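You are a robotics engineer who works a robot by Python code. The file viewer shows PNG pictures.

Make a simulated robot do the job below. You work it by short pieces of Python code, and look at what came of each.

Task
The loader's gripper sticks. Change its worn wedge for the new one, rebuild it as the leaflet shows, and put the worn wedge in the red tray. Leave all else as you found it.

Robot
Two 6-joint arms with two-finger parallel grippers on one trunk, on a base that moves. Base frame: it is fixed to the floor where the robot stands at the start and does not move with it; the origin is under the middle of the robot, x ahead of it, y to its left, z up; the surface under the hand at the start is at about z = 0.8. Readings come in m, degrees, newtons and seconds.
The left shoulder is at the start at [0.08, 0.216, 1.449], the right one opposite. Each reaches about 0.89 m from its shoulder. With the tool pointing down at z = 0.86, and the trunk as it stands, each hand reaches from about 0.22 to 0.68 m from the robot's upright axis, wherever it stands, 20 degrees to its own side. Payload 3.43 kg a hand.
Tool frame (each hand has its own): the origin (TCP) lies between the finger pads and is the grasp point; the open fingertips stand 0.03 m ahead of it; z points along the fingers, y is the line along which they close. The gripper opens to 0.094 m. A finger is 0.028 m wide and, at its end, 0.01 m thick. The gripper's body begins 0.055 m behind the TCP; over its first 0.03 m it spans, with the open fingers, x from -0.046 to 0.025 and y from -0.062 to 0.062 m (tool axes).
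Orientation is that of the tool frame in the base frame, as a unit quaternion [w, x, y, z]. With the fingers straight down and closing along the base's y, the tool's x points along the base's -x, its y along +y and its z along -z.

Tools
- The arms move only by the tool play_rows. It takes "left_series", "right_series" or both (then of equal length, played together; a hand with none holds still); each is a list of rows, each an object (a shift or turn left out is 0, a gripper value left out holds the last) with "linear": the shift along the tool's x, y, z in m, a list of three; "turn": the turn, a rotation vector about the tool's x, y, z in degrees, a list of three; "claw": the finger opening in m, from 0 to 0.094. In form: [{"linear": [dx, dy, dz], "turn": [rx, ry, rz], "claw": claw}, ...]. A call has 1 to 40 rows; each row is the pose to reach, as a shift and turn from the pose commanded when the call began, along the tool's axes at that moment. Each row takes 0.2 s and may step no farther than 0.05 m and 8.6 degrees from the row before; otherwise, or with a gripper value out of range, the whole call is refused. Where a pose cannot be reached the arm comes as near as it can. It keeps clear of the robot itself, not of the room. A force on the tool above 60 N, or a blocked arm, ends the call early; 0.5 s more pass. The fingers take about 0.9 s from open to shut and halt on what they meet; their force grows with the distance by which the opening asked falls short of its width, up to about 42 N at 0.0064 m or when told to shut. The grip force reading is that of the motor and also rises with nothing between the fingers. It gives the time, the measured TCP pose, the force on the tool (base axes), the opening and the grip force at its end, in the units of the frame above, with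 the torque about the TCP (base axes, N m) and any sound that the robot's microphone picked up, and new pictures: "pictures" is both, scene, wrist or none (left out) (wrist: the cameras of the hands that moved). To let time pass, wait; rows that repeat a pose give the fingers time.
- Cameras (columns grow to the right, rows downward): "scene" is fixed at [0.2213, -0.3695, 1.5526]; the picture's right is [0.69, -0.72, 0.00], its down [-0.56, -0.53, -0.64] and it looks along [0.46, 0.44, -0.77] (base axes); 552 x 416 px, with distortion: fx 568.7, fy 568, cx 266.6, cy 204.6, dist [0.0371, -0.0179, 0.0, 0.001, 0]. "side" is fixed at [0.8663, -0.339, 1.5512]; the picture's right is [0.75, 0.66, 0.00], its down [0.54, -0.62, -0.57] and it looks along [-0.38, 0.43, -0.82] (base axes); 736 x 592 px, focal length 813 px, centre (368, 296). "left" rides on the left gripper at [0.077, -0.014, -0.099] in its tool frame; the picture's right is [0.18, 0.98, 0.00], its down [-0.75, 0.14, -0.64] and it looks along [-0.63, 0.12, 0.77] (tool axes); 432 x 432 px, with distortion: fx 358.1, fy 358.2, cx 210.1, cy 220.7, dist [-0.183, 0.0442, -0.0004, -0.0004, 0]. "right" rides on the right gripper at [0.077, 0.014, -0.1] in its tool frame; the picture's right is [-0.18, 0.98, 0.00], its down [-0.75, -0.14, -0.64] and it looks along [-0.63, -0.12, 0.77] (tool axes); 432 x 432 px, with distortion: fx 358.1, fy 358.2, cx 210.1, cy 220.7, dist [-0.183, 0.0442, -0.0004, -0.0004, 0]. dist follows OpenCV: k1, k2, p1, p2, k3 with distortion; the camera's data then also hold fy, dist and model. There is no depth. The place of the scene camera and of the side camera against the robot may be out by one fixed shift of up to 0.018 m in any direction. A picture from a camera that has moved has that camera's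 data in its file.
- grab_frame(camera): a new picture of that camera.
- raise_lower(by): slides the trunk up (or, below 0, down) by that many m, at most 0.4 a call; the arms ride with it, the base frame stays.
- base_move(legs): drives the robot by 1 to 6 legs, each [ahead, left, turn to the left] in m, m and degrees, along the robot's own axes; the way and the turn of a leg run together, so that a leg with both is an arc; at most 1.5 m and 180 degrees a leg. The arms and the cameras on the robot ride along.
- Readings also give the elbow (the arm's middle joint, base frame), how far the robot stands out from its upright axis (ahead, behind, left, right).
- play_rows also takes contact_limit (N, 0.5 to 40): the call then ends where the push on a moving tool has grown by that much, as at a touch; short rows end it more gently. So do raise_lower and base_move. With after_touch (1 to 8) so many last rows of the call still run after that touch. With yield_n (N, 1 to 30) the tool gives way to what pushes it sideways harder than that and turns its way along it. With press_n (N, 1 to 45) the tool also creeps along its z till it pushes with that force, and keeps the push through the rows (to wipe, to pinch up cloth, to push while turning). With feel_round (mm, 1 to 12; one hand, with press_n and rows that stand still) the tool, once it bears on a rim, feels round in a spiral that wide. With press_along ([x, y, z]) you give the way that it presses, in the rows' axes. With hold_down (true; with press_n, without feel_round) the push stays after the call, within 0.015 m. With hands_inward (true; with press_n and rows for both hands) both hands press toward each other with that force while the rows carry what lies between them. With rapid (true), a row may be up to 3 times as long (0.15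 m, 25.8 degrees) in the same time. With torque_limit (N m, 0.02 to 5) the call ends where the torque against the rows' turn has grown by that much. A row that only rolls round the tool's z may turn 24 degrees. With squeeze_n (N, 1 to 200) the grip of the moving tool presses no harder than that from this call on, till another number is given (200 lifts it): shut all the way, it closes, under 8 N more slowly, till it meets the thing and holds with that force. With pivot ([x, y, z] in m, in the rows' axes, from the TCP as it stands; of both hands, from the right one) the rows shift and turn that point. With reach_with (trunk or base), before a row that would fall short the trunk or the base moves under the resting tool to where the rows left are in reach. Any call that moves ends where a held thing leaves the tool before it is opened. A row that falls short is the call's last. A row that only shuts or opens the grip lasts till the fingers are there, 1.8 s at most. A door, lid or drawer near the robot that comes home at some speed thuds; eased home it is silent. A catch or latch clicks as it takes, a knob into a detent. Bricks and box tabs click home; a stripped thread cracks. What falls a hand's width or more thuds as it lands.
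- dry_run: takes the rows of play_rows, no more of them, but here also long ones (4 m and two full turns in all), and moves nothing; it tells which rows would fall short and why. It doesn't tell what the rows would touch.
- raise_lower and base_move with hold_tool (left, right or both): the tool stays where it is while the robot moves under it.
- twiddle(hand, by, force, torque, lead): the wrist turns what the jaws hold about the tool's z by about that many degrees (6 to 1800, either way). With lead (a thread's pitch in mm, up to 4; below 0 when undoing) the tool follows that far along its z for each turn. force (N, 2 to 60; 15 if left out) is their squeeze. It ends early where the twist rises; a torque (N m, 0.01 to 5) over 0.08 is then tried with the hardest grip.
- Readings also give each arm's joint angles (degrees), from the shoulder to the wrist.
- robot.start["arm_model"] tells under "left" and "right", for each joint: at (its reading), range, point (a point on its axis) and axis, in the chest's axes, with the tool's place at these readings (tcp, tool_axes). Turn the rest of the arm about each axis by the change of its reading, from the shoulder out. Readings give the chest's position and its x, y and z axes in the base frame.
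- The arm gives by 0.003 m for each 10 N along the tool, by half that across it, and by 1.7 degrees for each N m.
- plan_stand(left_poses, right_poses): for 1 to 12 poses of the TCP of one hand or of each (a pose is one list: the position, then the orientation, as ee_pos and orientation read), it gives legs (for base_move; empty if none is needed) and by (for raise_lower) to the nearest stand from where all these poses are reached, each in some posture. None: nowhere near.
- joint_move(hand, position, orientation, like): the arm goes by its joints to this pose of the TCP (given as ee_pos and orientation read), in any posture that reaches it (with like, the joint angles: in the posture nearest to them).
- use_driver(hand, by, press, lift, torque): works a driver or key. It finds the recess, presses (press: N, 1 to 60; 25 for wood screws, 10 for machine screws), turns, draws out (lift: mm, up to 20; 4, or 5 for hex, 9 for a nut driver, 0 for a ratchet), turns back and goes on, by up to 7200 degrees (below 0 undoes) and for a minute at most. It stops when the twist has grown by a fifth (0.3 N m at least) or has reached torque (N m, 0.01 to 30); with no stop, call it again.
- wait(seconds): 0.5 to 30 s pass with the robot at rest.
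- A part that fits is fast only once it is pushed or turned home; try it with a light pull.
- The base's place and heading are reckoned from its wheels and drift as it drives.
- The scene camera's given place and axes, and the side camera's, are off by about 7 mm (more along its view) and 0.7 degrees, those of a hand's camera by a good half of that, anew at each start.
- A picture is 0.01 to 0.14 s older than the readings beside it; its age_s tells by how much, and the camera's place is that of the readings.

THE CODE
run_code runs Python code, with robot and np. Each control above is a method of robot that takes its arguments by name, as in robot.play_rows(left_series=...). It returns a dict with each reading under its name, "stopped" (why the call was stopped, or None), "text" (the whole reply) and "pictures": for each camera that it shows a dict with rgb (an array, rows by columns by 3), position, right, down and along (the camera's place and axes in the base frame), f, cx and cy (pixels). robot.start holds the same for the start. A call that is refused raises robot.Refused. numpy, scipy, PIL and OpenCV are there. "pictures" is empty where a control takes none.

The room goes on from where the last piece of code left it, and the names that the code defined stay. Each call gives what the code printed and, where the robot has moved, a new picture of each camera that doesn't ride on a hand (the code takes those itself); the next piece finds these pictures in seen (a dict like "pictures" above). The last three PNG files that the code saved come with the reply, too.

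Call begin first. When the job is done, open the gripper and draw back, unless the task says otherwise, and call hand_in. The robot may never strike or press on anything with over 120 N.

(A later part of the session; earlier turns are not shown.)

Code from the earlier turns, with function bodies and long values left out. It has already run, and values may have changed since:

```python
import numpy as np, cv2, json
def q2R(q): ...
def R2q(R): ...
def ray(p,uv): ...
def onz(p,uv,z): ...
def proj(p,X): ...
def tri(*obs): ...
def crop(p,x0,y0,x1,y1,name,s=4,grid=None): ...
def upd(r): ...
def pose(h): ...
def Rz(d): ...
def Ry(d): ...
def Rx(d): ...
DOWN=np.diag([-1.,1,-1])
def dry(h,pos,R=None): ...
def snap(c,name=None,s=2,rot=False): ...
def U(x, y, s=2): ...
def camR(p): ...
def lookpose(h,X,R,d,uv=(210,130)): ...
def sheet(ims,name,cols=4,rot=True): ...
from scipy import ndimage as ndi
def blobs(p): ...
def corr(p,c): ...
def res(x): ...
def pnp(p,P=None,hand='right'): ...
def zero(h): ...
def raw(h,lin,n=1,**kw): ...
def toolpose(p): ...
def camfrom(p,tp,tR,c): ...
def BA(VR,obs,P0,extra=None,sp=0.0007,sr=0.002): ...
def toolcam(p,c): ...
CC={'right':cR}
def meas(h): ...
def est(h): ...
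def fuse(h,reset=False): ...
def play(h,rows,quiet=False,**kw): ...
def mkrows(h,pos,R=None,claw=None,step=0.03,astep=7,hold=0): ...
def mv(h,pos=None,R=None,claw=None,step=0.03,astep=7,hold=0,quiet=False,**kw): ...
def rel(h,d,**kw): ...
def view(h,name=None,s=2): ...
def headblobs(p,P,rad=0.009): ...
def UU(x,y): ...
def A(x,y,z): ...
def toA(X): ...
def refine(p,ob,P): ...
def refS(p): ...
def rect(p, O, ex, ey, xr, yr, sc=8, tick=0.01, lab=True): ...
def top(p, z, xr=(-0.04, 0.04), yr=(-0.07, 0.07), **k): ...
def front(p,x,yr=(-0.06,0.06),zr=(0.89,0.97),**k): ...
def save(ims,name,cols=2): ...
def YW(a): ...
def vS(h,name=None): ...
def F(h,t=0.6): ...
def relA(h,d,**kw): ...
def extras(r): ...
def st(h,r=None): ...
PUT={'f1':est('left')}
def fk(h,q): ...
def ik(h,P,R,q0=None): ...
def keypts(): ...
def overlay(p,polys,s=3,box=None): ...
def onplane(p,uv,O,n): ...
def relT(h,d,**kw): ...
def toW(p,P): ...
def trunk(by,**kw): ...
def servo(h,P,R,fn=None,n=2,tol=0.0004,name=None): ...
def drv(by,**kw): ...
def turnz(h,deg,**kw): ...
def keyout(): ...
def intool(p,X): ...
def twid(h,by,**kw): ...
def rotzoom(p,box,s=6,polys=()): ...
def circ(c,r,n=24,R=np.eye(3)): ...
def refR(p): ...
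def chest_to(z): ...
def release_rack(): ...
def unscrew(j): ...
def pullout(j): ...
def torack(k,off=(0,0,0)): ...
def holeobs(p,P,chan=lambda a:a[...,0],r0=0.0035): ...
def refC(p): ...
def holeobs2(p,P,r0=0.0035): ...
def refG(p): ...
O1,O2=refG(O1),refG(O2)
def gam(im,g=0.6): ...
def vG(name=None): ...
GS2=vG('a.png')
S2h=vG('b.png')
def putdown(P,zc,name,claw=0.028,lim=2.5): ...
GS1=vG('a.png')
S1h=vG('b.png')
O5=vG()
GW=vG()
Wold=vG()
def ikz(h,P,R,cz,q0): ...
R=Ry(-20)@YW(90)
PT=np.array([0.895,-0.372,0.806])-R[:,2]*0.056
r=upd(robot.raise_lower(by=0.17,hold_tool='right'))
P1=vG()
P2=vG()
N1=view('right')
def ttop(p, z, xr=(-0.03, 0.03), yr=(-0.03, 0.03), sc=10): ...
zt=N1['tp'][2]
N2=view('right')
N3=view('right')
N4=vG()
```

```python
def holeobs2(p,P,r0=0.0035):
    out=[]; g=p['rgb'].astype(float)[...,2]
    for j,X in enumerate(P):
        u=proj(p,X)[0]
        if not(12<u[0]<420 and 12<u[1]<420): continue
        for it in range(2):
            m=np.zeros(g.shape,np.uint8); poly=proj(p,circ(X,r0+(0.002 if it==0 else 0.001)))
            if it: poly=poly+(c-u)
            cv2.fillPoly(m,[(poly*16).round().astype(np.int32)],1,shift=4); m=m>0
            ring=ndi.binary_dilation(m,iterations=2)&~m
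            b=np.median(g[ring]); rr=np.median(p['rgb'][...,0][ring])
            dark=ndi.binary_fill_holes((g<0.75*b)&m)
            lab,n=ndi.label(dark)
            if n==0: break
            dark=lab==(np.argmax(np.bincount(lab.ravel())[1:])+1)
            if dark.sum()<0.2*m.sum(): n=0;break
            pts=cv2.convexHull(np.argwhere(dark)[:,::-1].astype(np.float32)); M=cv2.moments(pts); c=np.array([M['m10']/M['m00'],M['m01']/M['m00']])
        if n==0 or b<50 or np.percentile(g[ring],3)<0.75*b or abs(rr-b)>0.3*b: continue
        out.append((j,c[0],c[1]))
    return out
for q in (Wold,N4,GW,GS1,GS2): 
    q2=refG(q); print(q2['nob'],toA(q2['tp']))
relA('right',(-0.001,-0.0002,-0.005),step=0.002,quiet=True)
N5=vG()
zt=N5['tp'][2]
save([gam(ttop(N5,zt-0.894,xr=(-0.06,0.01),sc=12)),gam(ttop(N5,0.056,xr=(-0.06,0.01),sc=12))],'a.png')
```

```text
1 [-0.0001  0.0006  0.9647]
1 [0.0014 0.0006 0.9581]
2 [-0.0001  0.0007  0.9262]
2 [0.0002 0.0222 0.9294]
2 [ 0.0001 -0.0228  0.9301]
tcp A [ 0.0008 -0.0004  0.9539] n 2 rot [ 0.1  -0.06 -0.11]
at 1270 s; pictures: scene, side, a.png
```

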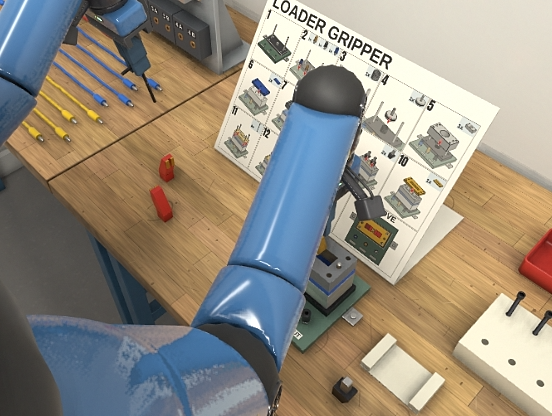

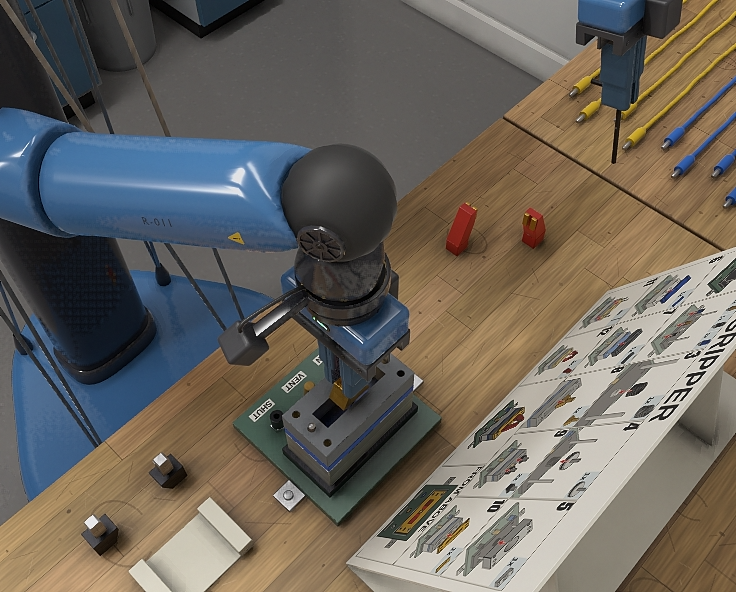

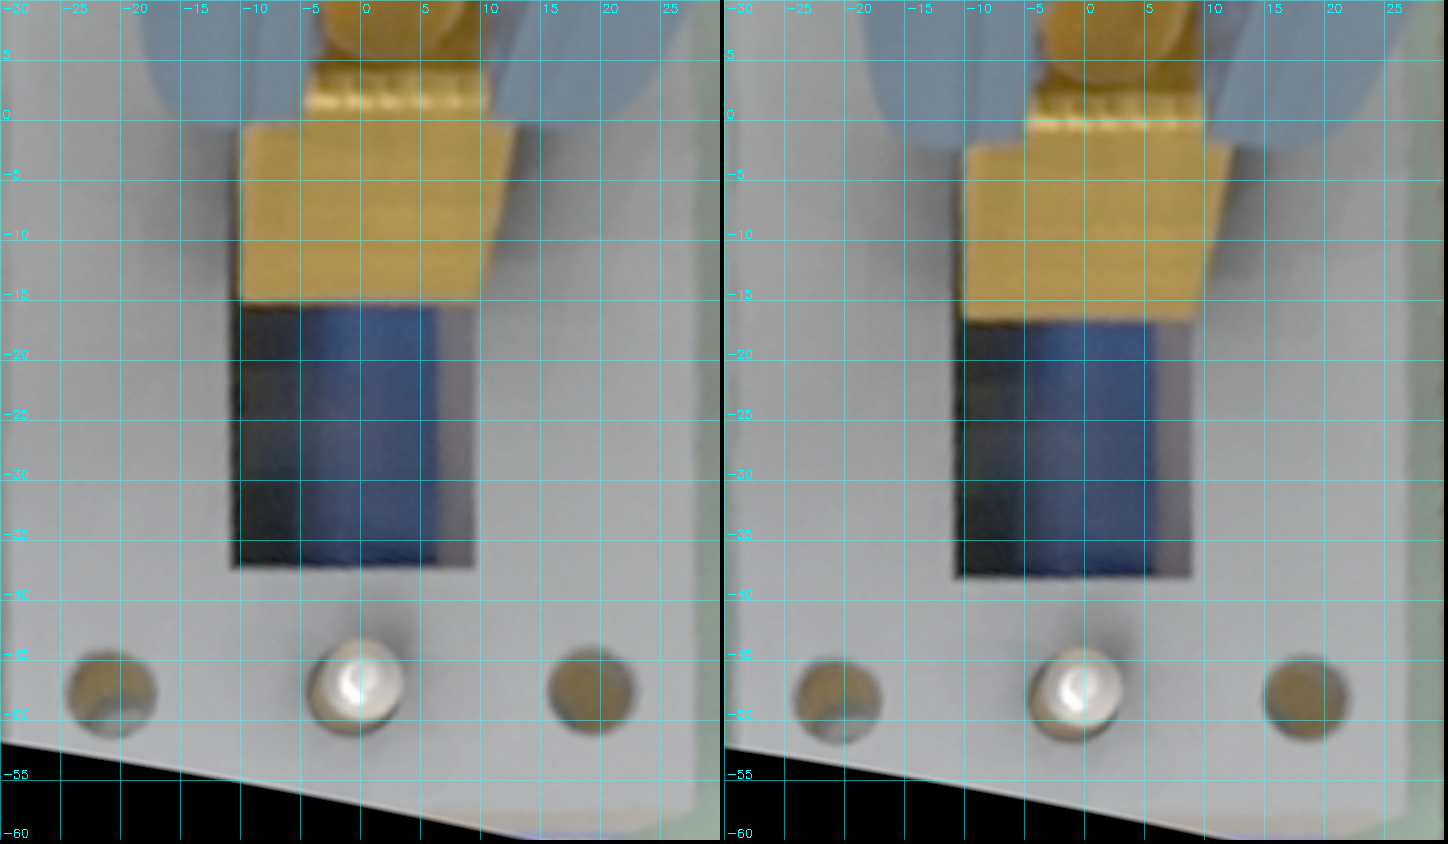

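```python
relA('right',(-0.0002,0.0005,0),quiet=True)
r=rel('right',(0,0,-0.031),step=0.001,contact_limit=4)
print(F('right'))
N6=vG('a.png')
```

```text
right p [ 0.6093 -0.0894  0.9255] est [ 0.6093 -0.0894  0.9255] ypr [87.6 -0.2  0. ] F [0.3, -0.8, -1.2] T [-0.06, 0.0, 0.03] w 0.0111 gf 29.8 stop stopped in row 31 (right hand): the force on the tool changed by as much as was asked; the
[-0.1  -0.37 -1.1 ]
tcp A [0.0002 0.0011 0.9258] n 2 rot [-0.07 -0.11 -0.04]
at 1279 s; pictures: scene, side, a.png
```

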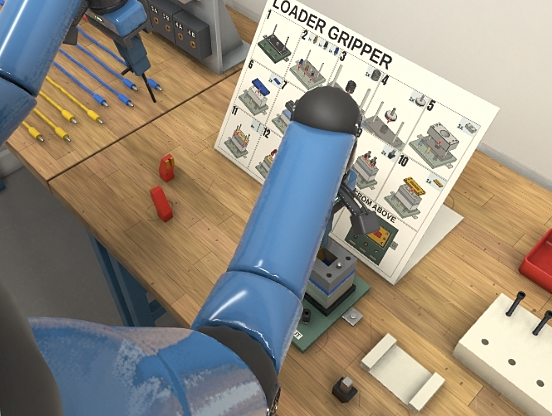

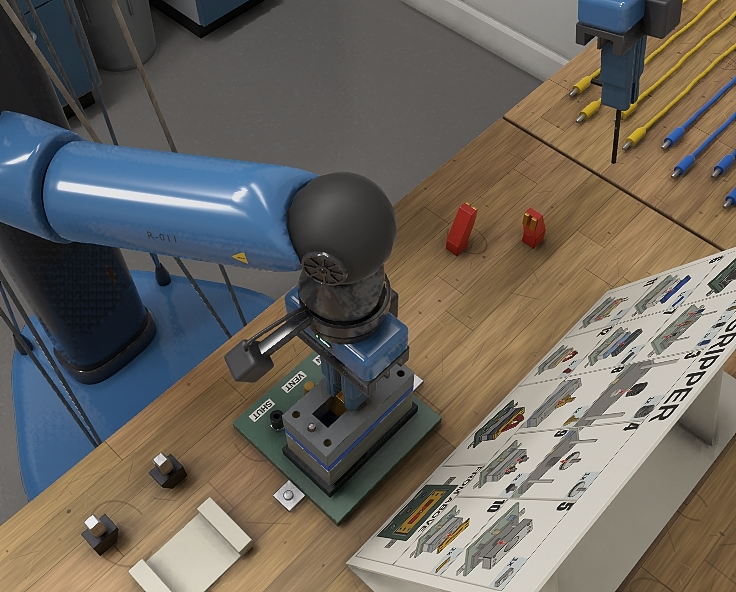

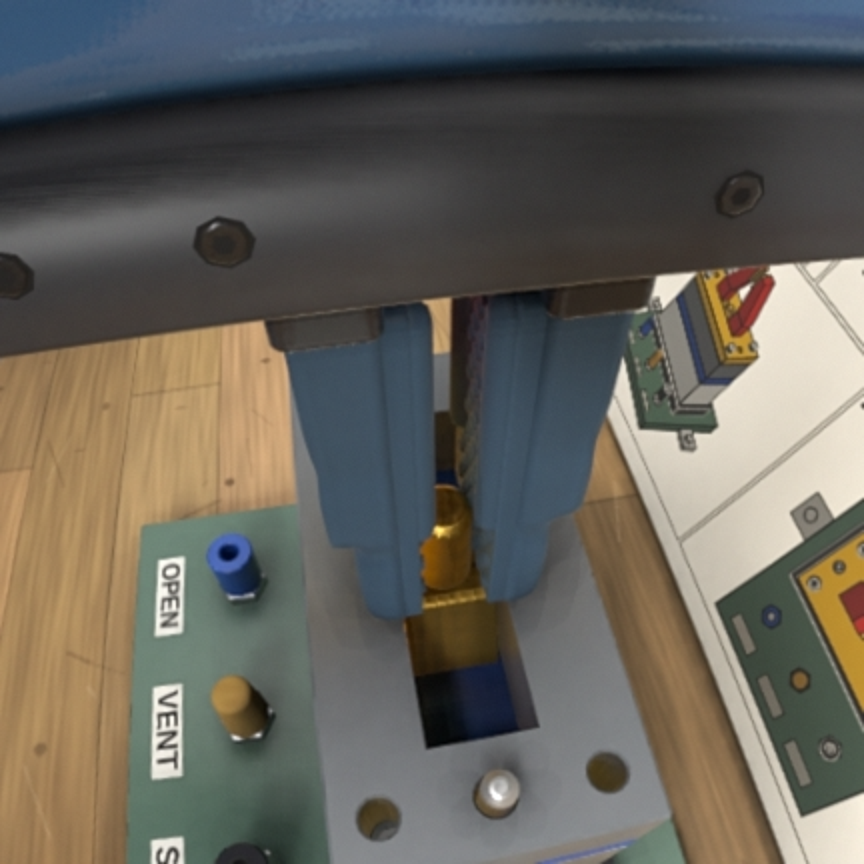

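```python
for i in range(3):
    rel('right',(0,0,-0.0007),quiet=True); f=F('right'); print(f,pose('right')[0])
    if f[2]>3.5: break
rel('right',(0,0,0.0005),quiet=True)
mv('right',claw=0.028,hold=1)
rel('right',(0,0,0.035),step=0.01,quiet=True)
mv('right',A(0,-0.01,0.96),YW(90),claw=0.05,quiet=True)
N7=vG()
save([gam(top(q,z,sc=7,tick=0.005)) for z in (0.870,0.907) for q in (O5,N7)],'a.png')
```

```text
[0.12 0.   0.79] [ 0.609  -0.0897  0.9254]
[-0.35  0.03  3.2 ] [ 0.609  -0.0896  0.9254]
[-0.35 -0.54  3.14] [ 0.609  -0.0896  0.9254]
right p [ 0.6093 -0.0896  0.925 ] est [ 0.6091 -0.0896  0.9249] ypr [87.5 -0.1 -0.1] F [-0.3, -0.17, 0.59] T [-0.02, -0.02, 0.02] w 0.0278 gf 0.1 stop 
tcp A [-0.0006 -0.0087  0.9591] n 4 rot [-0.22  0.26  0.25]
at 1286 s; pictures: scene, side, a.png
```

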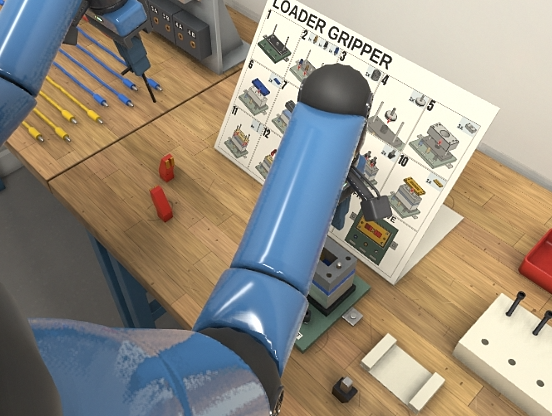

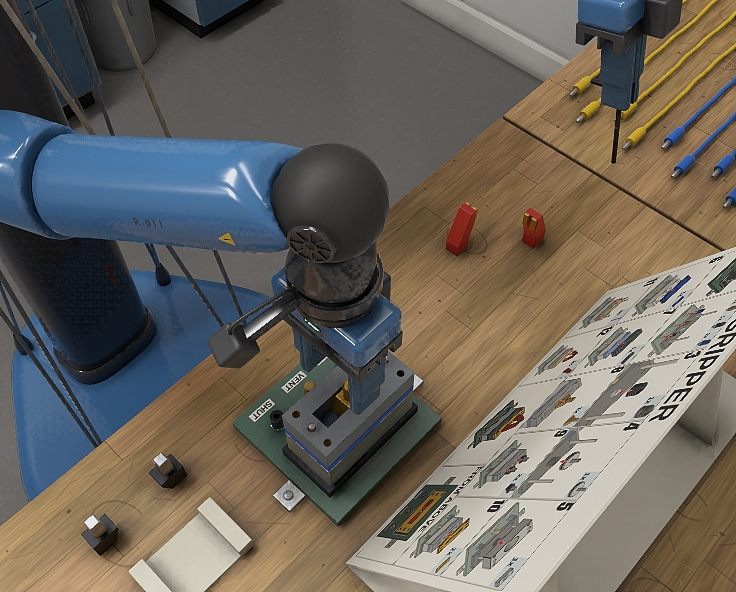

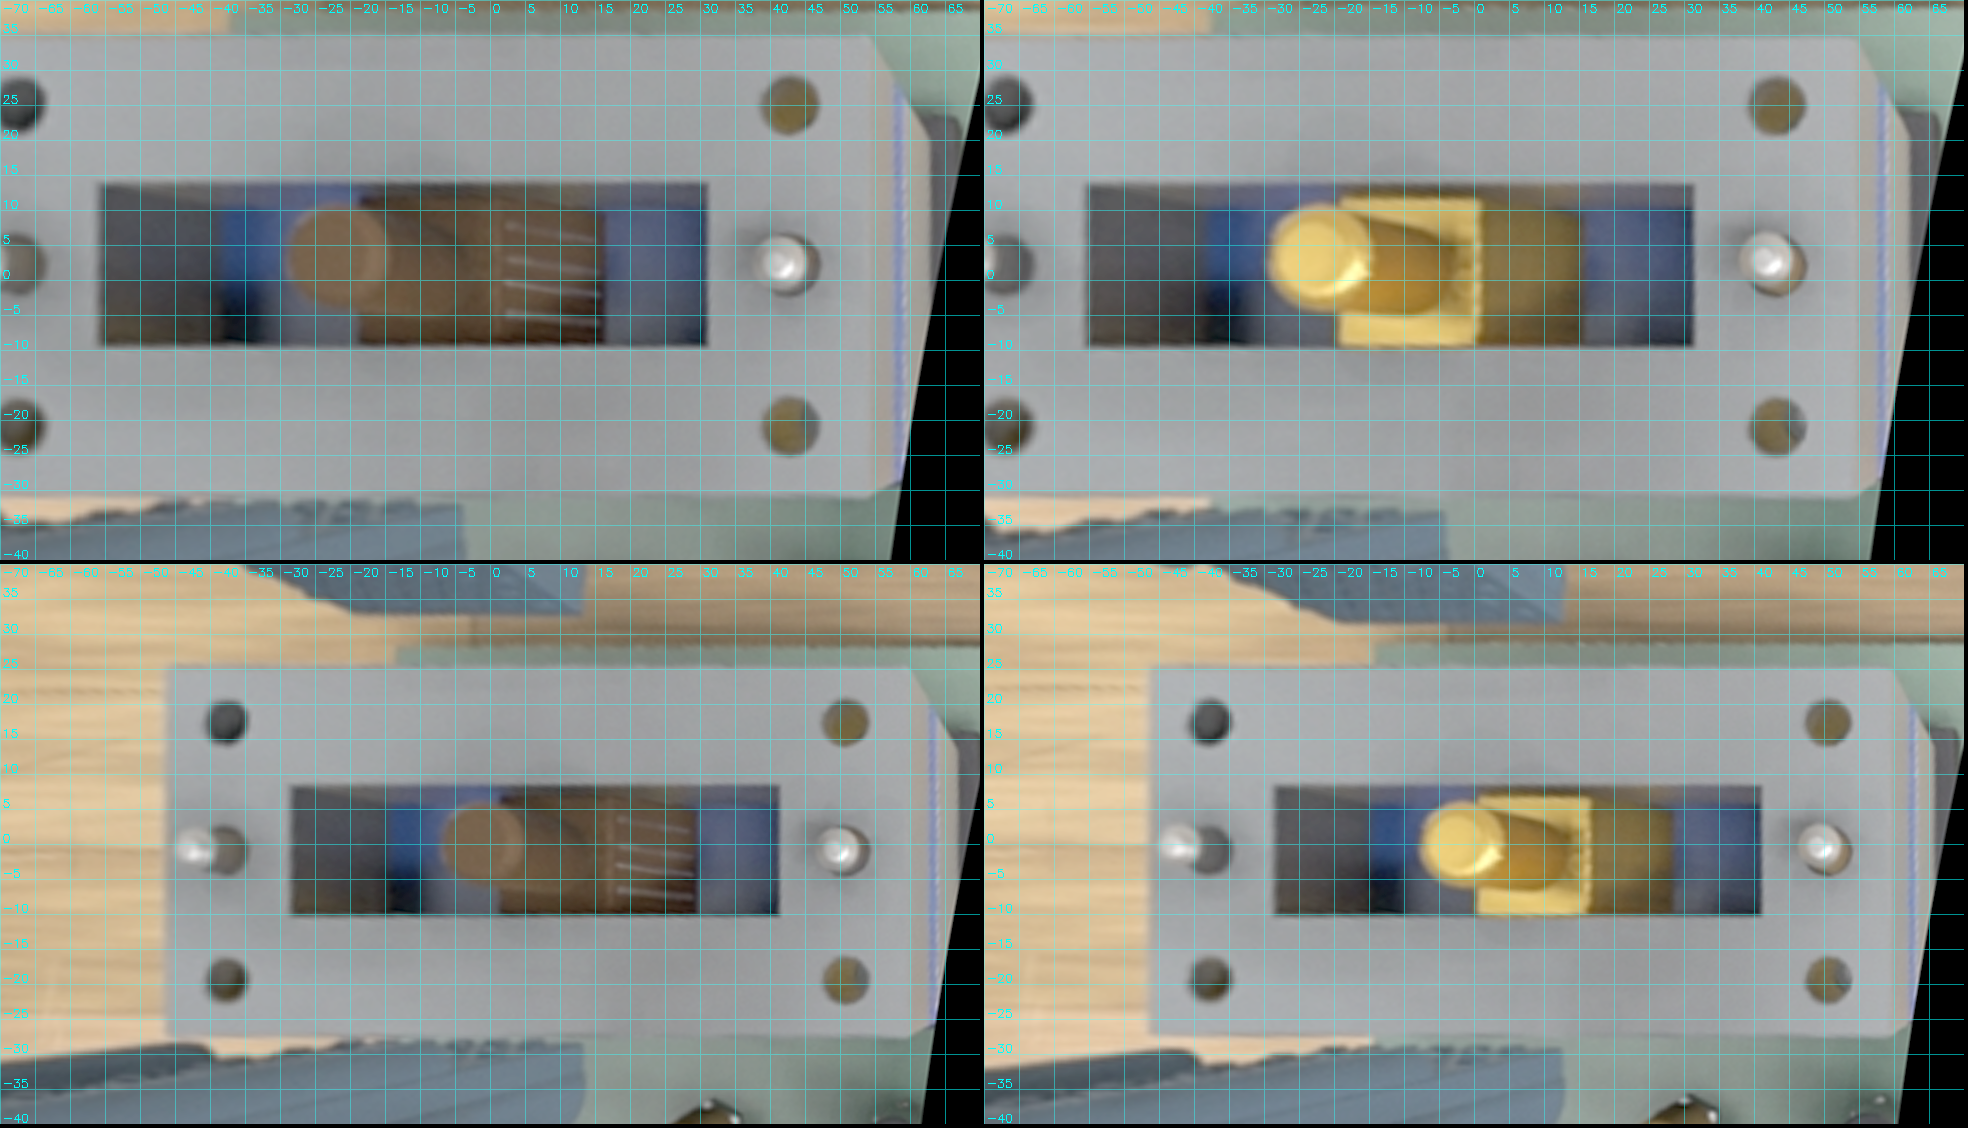

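```python
mv('right',[0.54,-0.25,0.96],claw=0.028,quiet=True)
P,R=PUT['s2']
mv('right',P+[0,0,0.05],YW(90),quiet=True)
mv('right',P*[1,1,0]+[0,0,0.8595],step=0.006,contact_limit=3)
Q1=view('right')
mv('right',claw=0.0,hold=1,squeeze_n=35)
Q2=view('right')
rel('right',(0,0,0.04),step=0.01,quiet=True)
mv('right',[0.53,-0.24,0.97],step=0.015,quiet=True)
mv('right',A(0,-0.0232,0.975),YW(90),step=0.015,quiet=True)
mv('right',A(0,-0.0232,0.958),YW(90),step=0.005)
Q3=vG(); zt=Q3['tp'][2]
save([gam(ttop(q,0.0595,xr=(-0.035,0.025),sc=9),0.5) for q in (Q1,Q2,Q3,S2h)]+[gam(ttop(Q3,zt-0.894,xr=(-0.035,0.025),sc=9),0.5)],'a.png',3)
```

```text
right p [ 0.5049 -0.3204  0.8604] est [ 0.505  -0.3193  0.8596] ypr [88.1 -0.2  0.3] F [-0.1, -0.1, 1.0] T [0.0, 0.0, 0.01] w 0.0275 gf 0.1 stop 
right p [ 0.505  -0.3204  0.8609] est [ 0.505  -0.3195  0.8598] ypr [87.9 -0.2  0.3] F [-0.31, -0.25, 0.56] T [0.02, 0.02, 0.01] w 0.0093 gf 33.8 stop 
right p [ 0.6068 -0.1117  0.9563] est [ 0.6079 -0.113   0.9578] ypr [88.1  0.2 -0.1] F [0.7, -0.4, -2.0] T [-0.04, -0.01, 0.0] w 0.0093 gf 33.2 stop 
tcp A [-0.0002 -0.0217  0.9565] n 2 rot [-0.13 -0.19  0.29]
at 1302 s; pictures: scene, side, a.png
```

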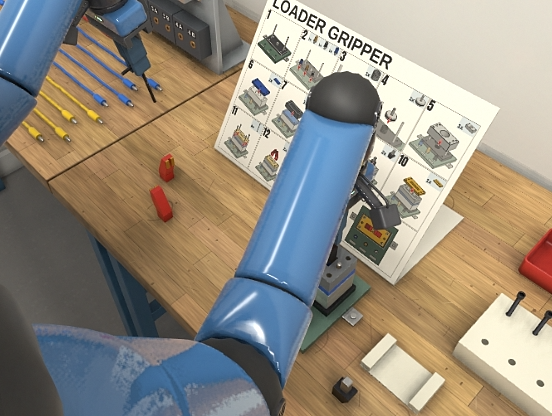

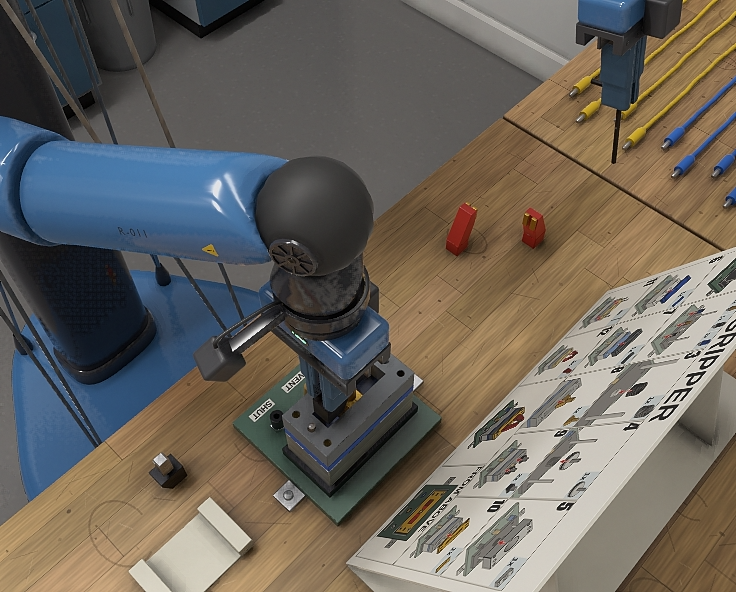

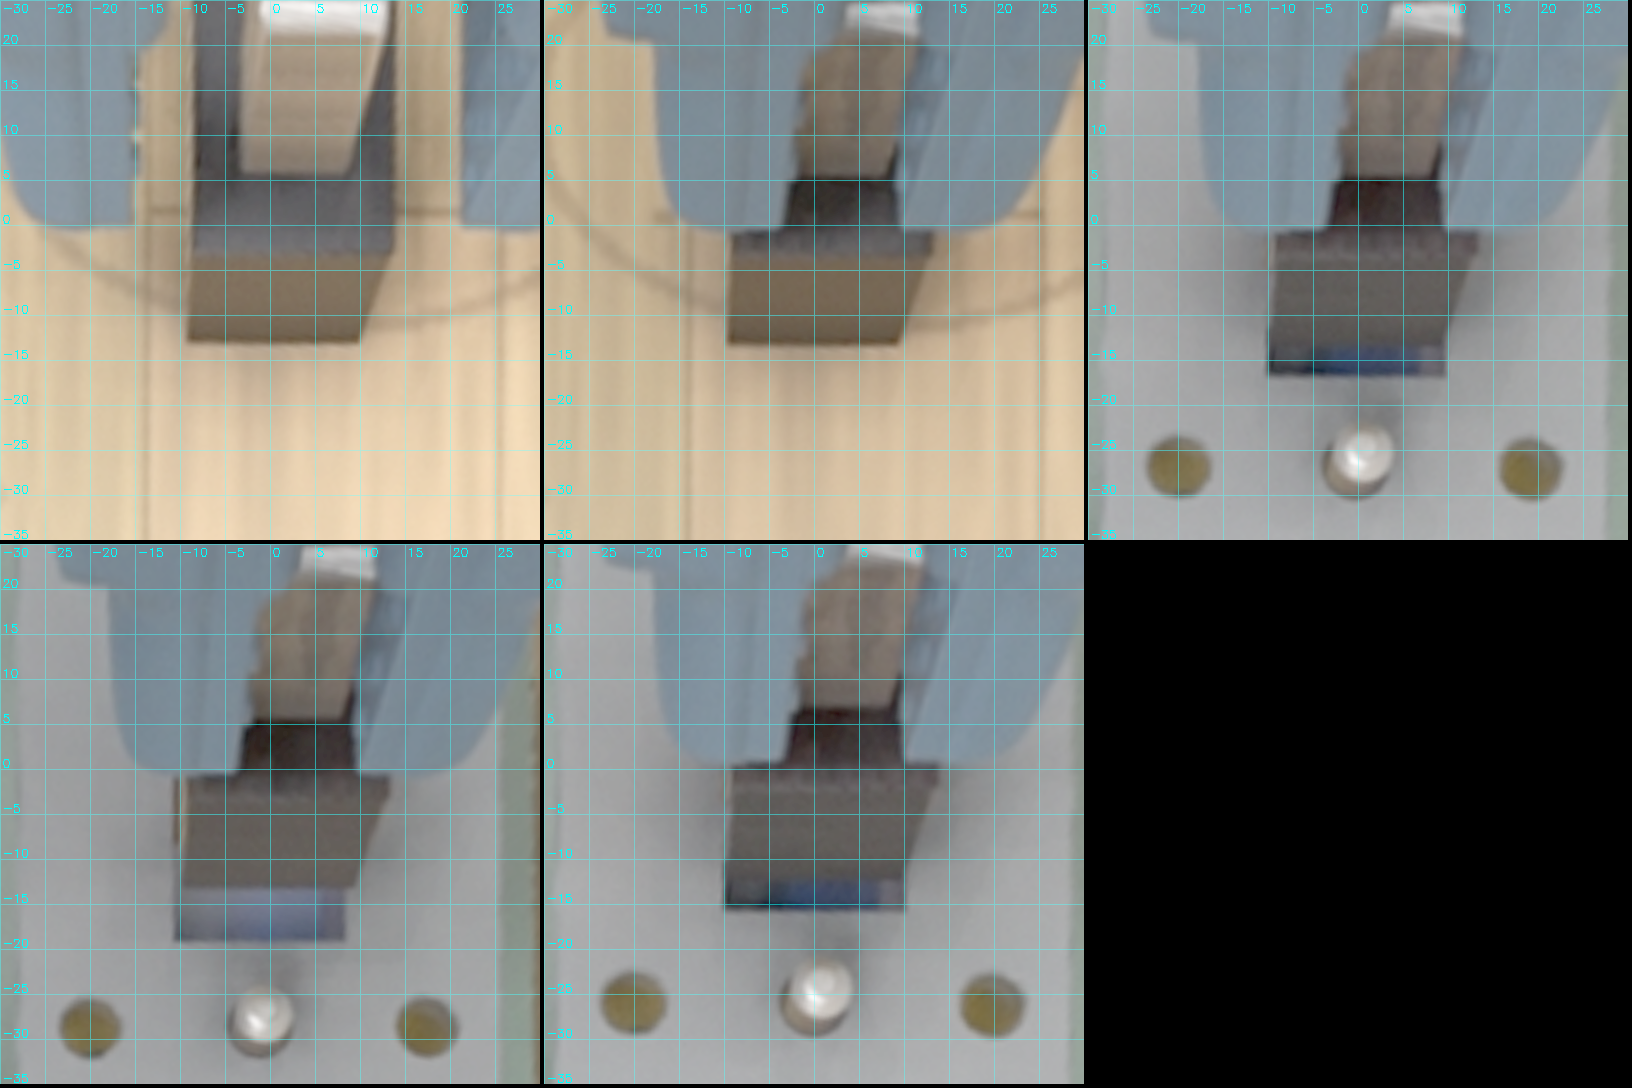

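```python
relA('right',(0.0001,-0.0009,0),quiet=True)
r=rel('right',(0,0,-0.032),step=0.001,contact_limit=4)
print(F('right'))
Q4=vG('a.png')
```

```text
right p [ 0.6078 -0.114   0.9311] est [ 0.6078 -0.114   0.9311] ypr [88.1  0.2 -0.1] F [0.7, -0.4, -1.1] T [0.03, -0.01, 0.01] w 0.0093 gf 33.4 stop stopped in row 32 (right hand): the force on the tool changed by as much as was asked; the
[ 1.52 -0.21 -0.01]
tcp A [-0.0005 -0.0231  0.9306] n 2 rot [ 0.01 -0.28 -0.03]
at 1311 s; pictures: scene, side, a.png
```

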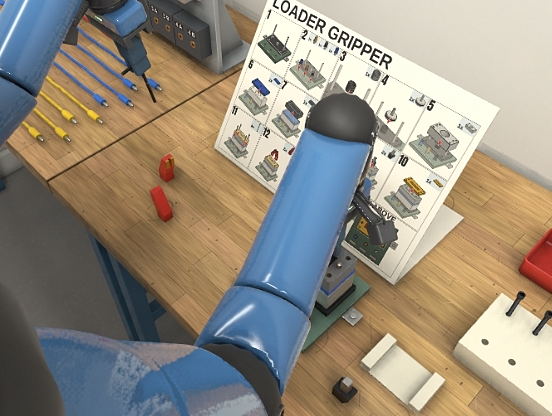

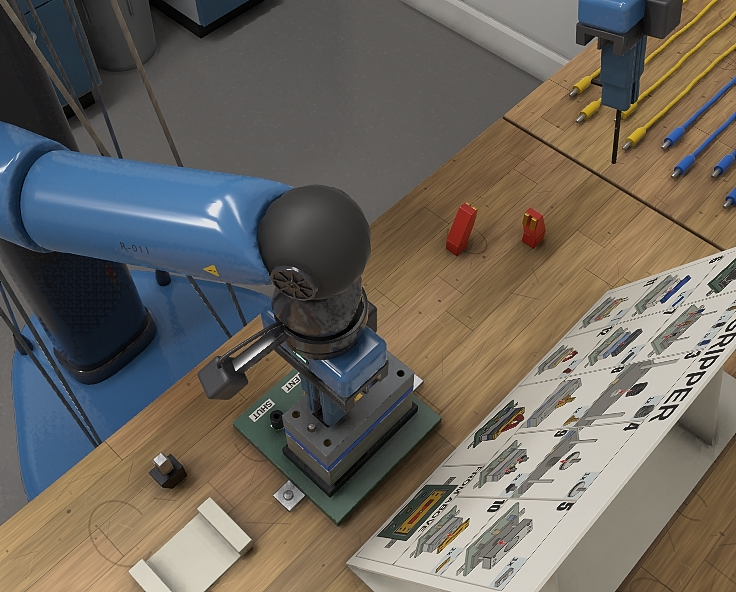

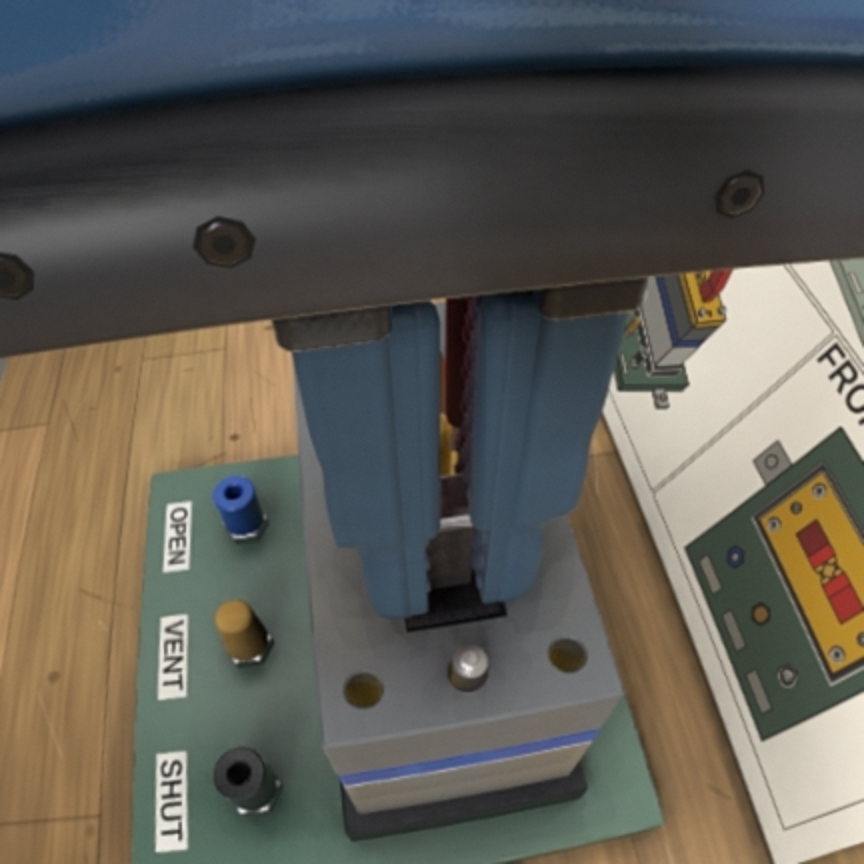

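```python
rel('right',(0.0002,0,-0.0007),quiet=True); print(F('right'))
mv('right',claw=0.028,hold=1,quiet=True)
rel('right',(0,0,0.04),step=0.01,quiet=True)
mv('right',[0.55,-0.2,0.96],YW(0),quiet=True)
P,R=PUT['s1']
mv('right',P+[0,0,0.08],YW(-90),quiet=True)
mv('right',P*[1,1,0]+[0,0,0.8595],step=0.006,contact_limit=3)
Q1=view('right')
mv('right',claw=0.0,hold=1,squeeze_n=35)
Q2=view('right')
rel('right',(0,0,0.06),step=0.01,quiet=True)
mv('right',[0.51,-0.2,0.97],step=0.015,quiet=True)
mv('right',[0.55,-0.07,0.98],step=0.015,quiet=True)
mv('right',A(0,0.0226,0.98),YW(-90),step=0.015,quiet=True)
mv('right',A(0,0.0226,0.959),YW(-90),step=0.005)
Q3=vG(); zt=Q3['tp'][2]
save([gam(ttop(q,0.0595,xr=(-0.035,0.025),sc=9),0.5) for q in (Q1,Q2,Q3,S1h)]+[gam(ttop(Q3,zt-0.894,xr=(-0.035,0.025),sc=9),0.5)],'a.png',3)
```

```text
[1.98 1.06 0.64]
right p [ 0.5036 -0.2381  0.8594] est [ 0.5044 -0.2386  0.8595] ypr [-92.6  -0.4  -0.2] F [-0.2, -1.0, -0.6] T [0.02, 0.01, 0.0] w 0.0279 gf 0.1 stop 
right p [ 0.5039 -0.2383  0.8592] est [ 0.5044 -0.2386  0.8595] ypr [-92.6  -0.2  -0.2] F [0.05, -0.21, -0.03] T [-0.03, 0.02, -0.03] w 0.0091 gf 34.4 stop 
right p [ 0.6108 -0.0676  0.9583] est [ 0.61   -0.0674  0.9589] ypr [-92.1   0.1   0.1] F [0.2, 0.3, -1.9] T [0.02, 0.01, 0.01] w 0.0091 gf 34.7 stop 
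tcp A [0.0007 0.0223 0.9592] n 2 rot [ 0.03 -0.07  0.13]
at 1336 s; pictures: scene, side, a.png
```

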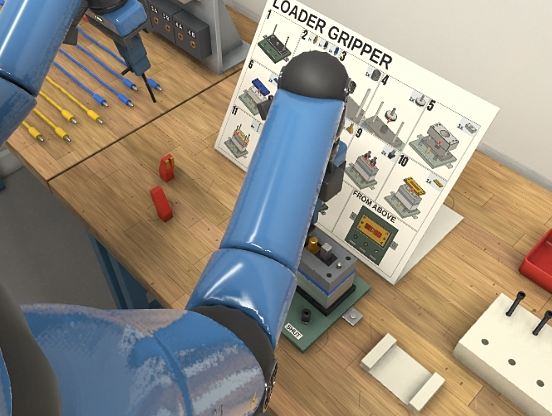

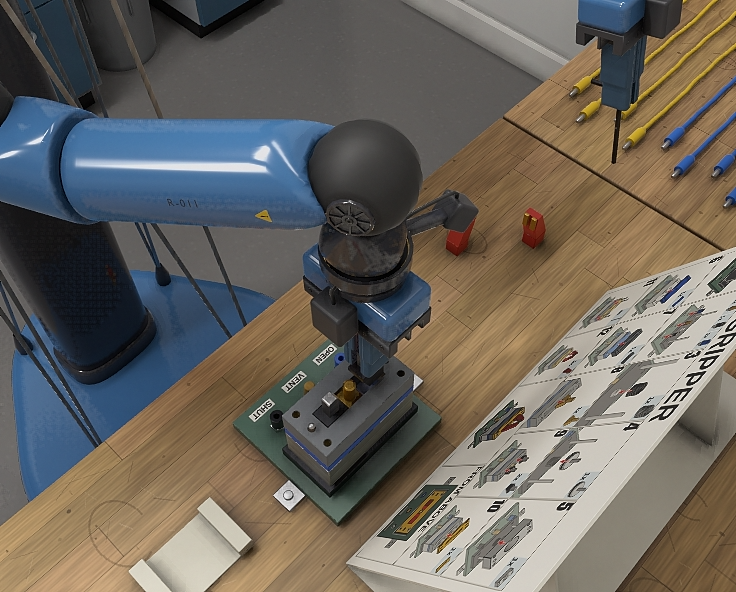

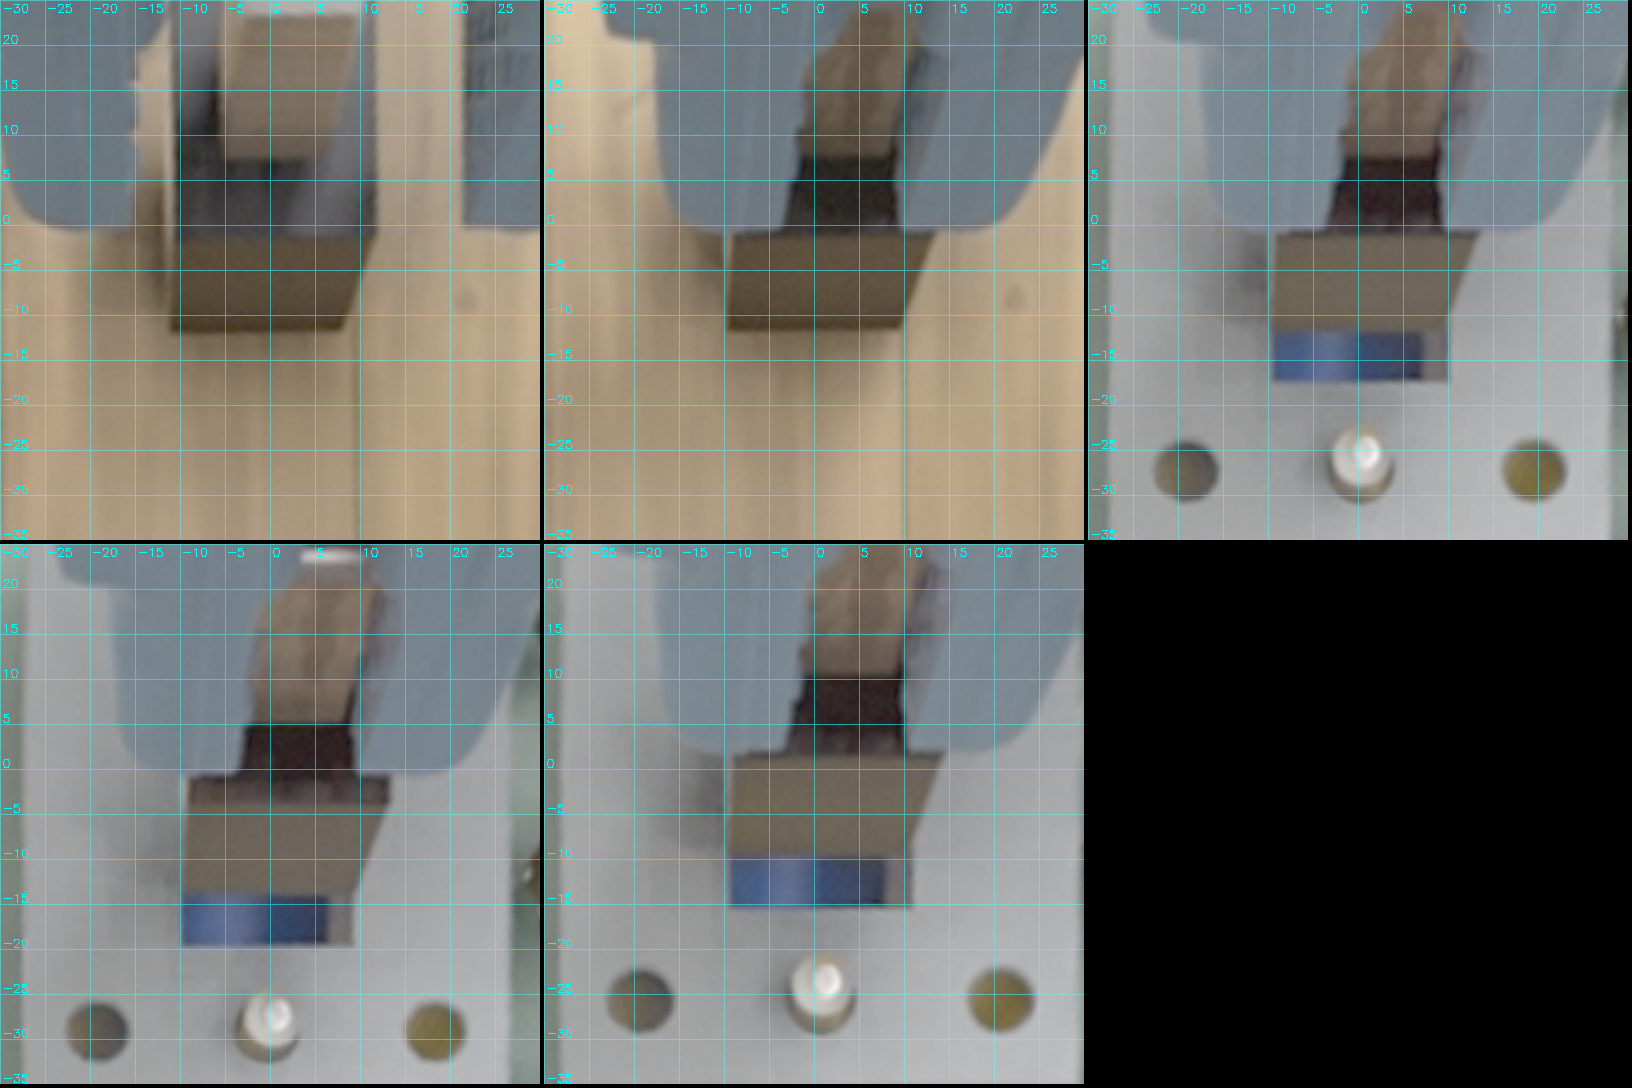

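```python
relA('right',(-0.0008,0.0019,-0.002),step=0.001,quiet=True)
Q4=vG(); zt=Q4['tp'][2]
save([gam(ttop(Q4,z,xr=(-0.035,0.025),sc=9),0.5) for z in (0.0595,zt-0.894)],'b.png',2)
r=rel('right',(0,0,-0.031),step=0.001,contact_limit=4)
print(F('right'))
Q5=vG('a.png')
```

```text
tcp A [-0.0001  0.0237  0.9567] n 2 rot [ 0.06 -0.05  0.13]
right p [ 0.6091 -0.0664  0.9296] est [ 0.6091 -0.0664  0.9296] ypr [-92.1   0.1   0.1] F [0.5, -0.6, -0.8] T [0.01, 0.02, 0.0] w 0.0091 gf 34.6 stop stopped in row 32 (right hand): the force on the tool changed by as much as was asked; the
[ 0.   -0.31 -1.12]
tcp A [-0.0003  0.0244  0.9296] n 2 rot [-0.03  0.07  0.02]
at 1345 s; pictures: scene, side, b.png, a.png
```

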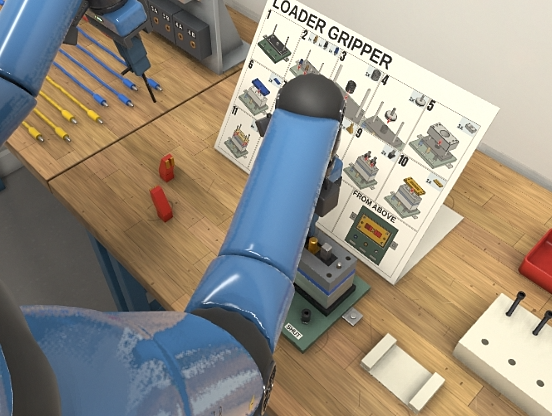

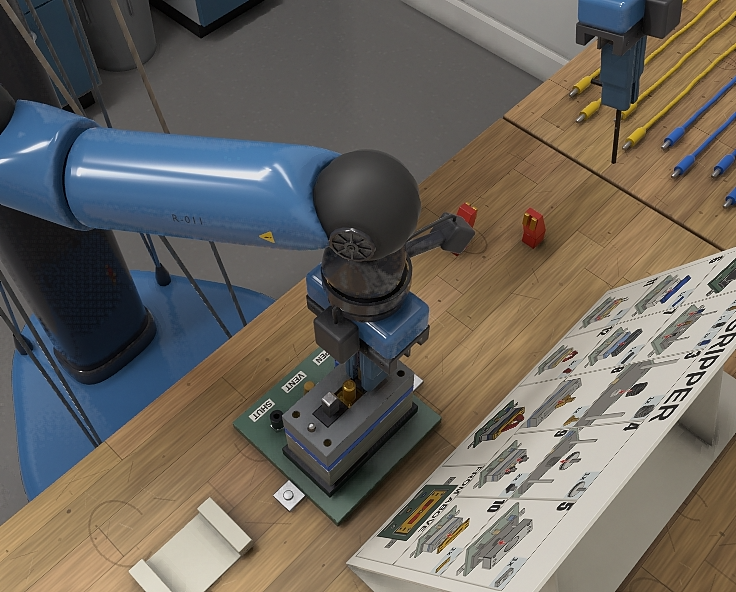

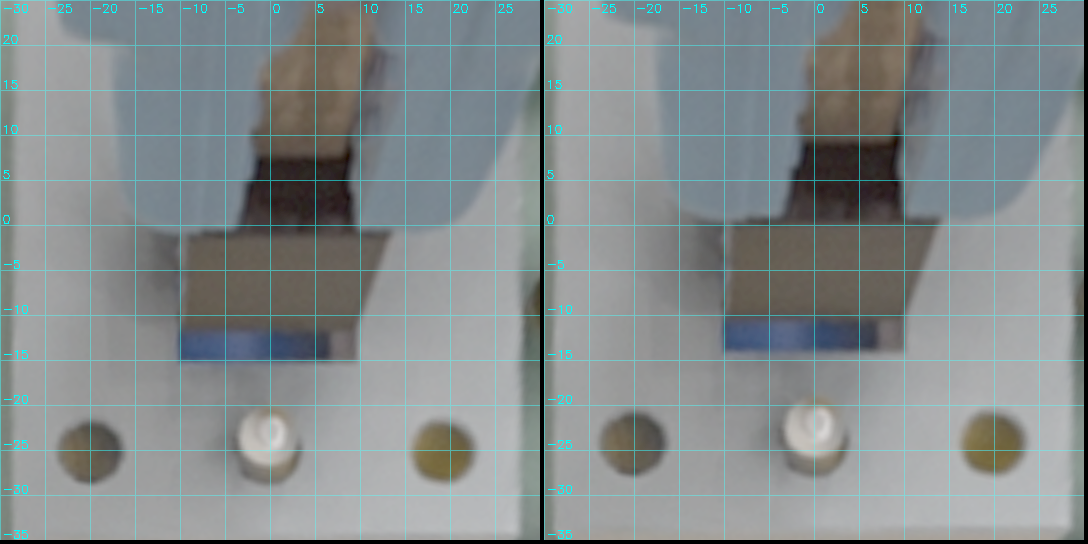

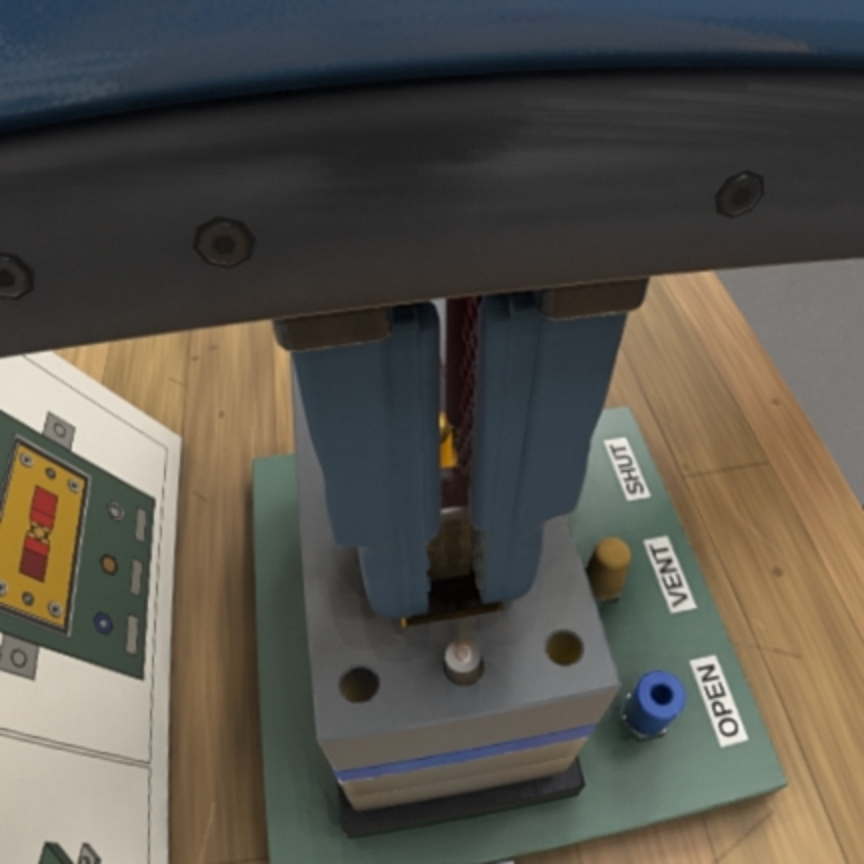

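```python
rel('right',(0,0,-0.0007),quiet=True); print(F('right'))
mv('right',claw=0.028,hold=1,quiet=True)
rel('right',(0,0,0.04),step=0.01,quiet=True)
mv('right',A(0.0,0.0,0.97),YW(0),claw=0.09,quiet=True)
O2b=vG()
mv('right',A(0,-0.02,0.98),YW(90),claw=0.05,quiet=True)
O1b=vG()
save([gam(top(q,0.894,sc=7,tick=0.005)) for q in (O1,O2,O1b,O2b)],'a.png')
```

```text
[-0.01 -0.3  -0.06]
tcp A [ 0.0005 -0.0003  0.9703] n 4 rot [ 0.14  0.06 -0.2 ]
tcp A [-0.0001 -0.0196  0.9802] n 4 rot [ 0.14 -0.03 -0.2 ]
at 1355 s; pictures: scene, side, a.png
```

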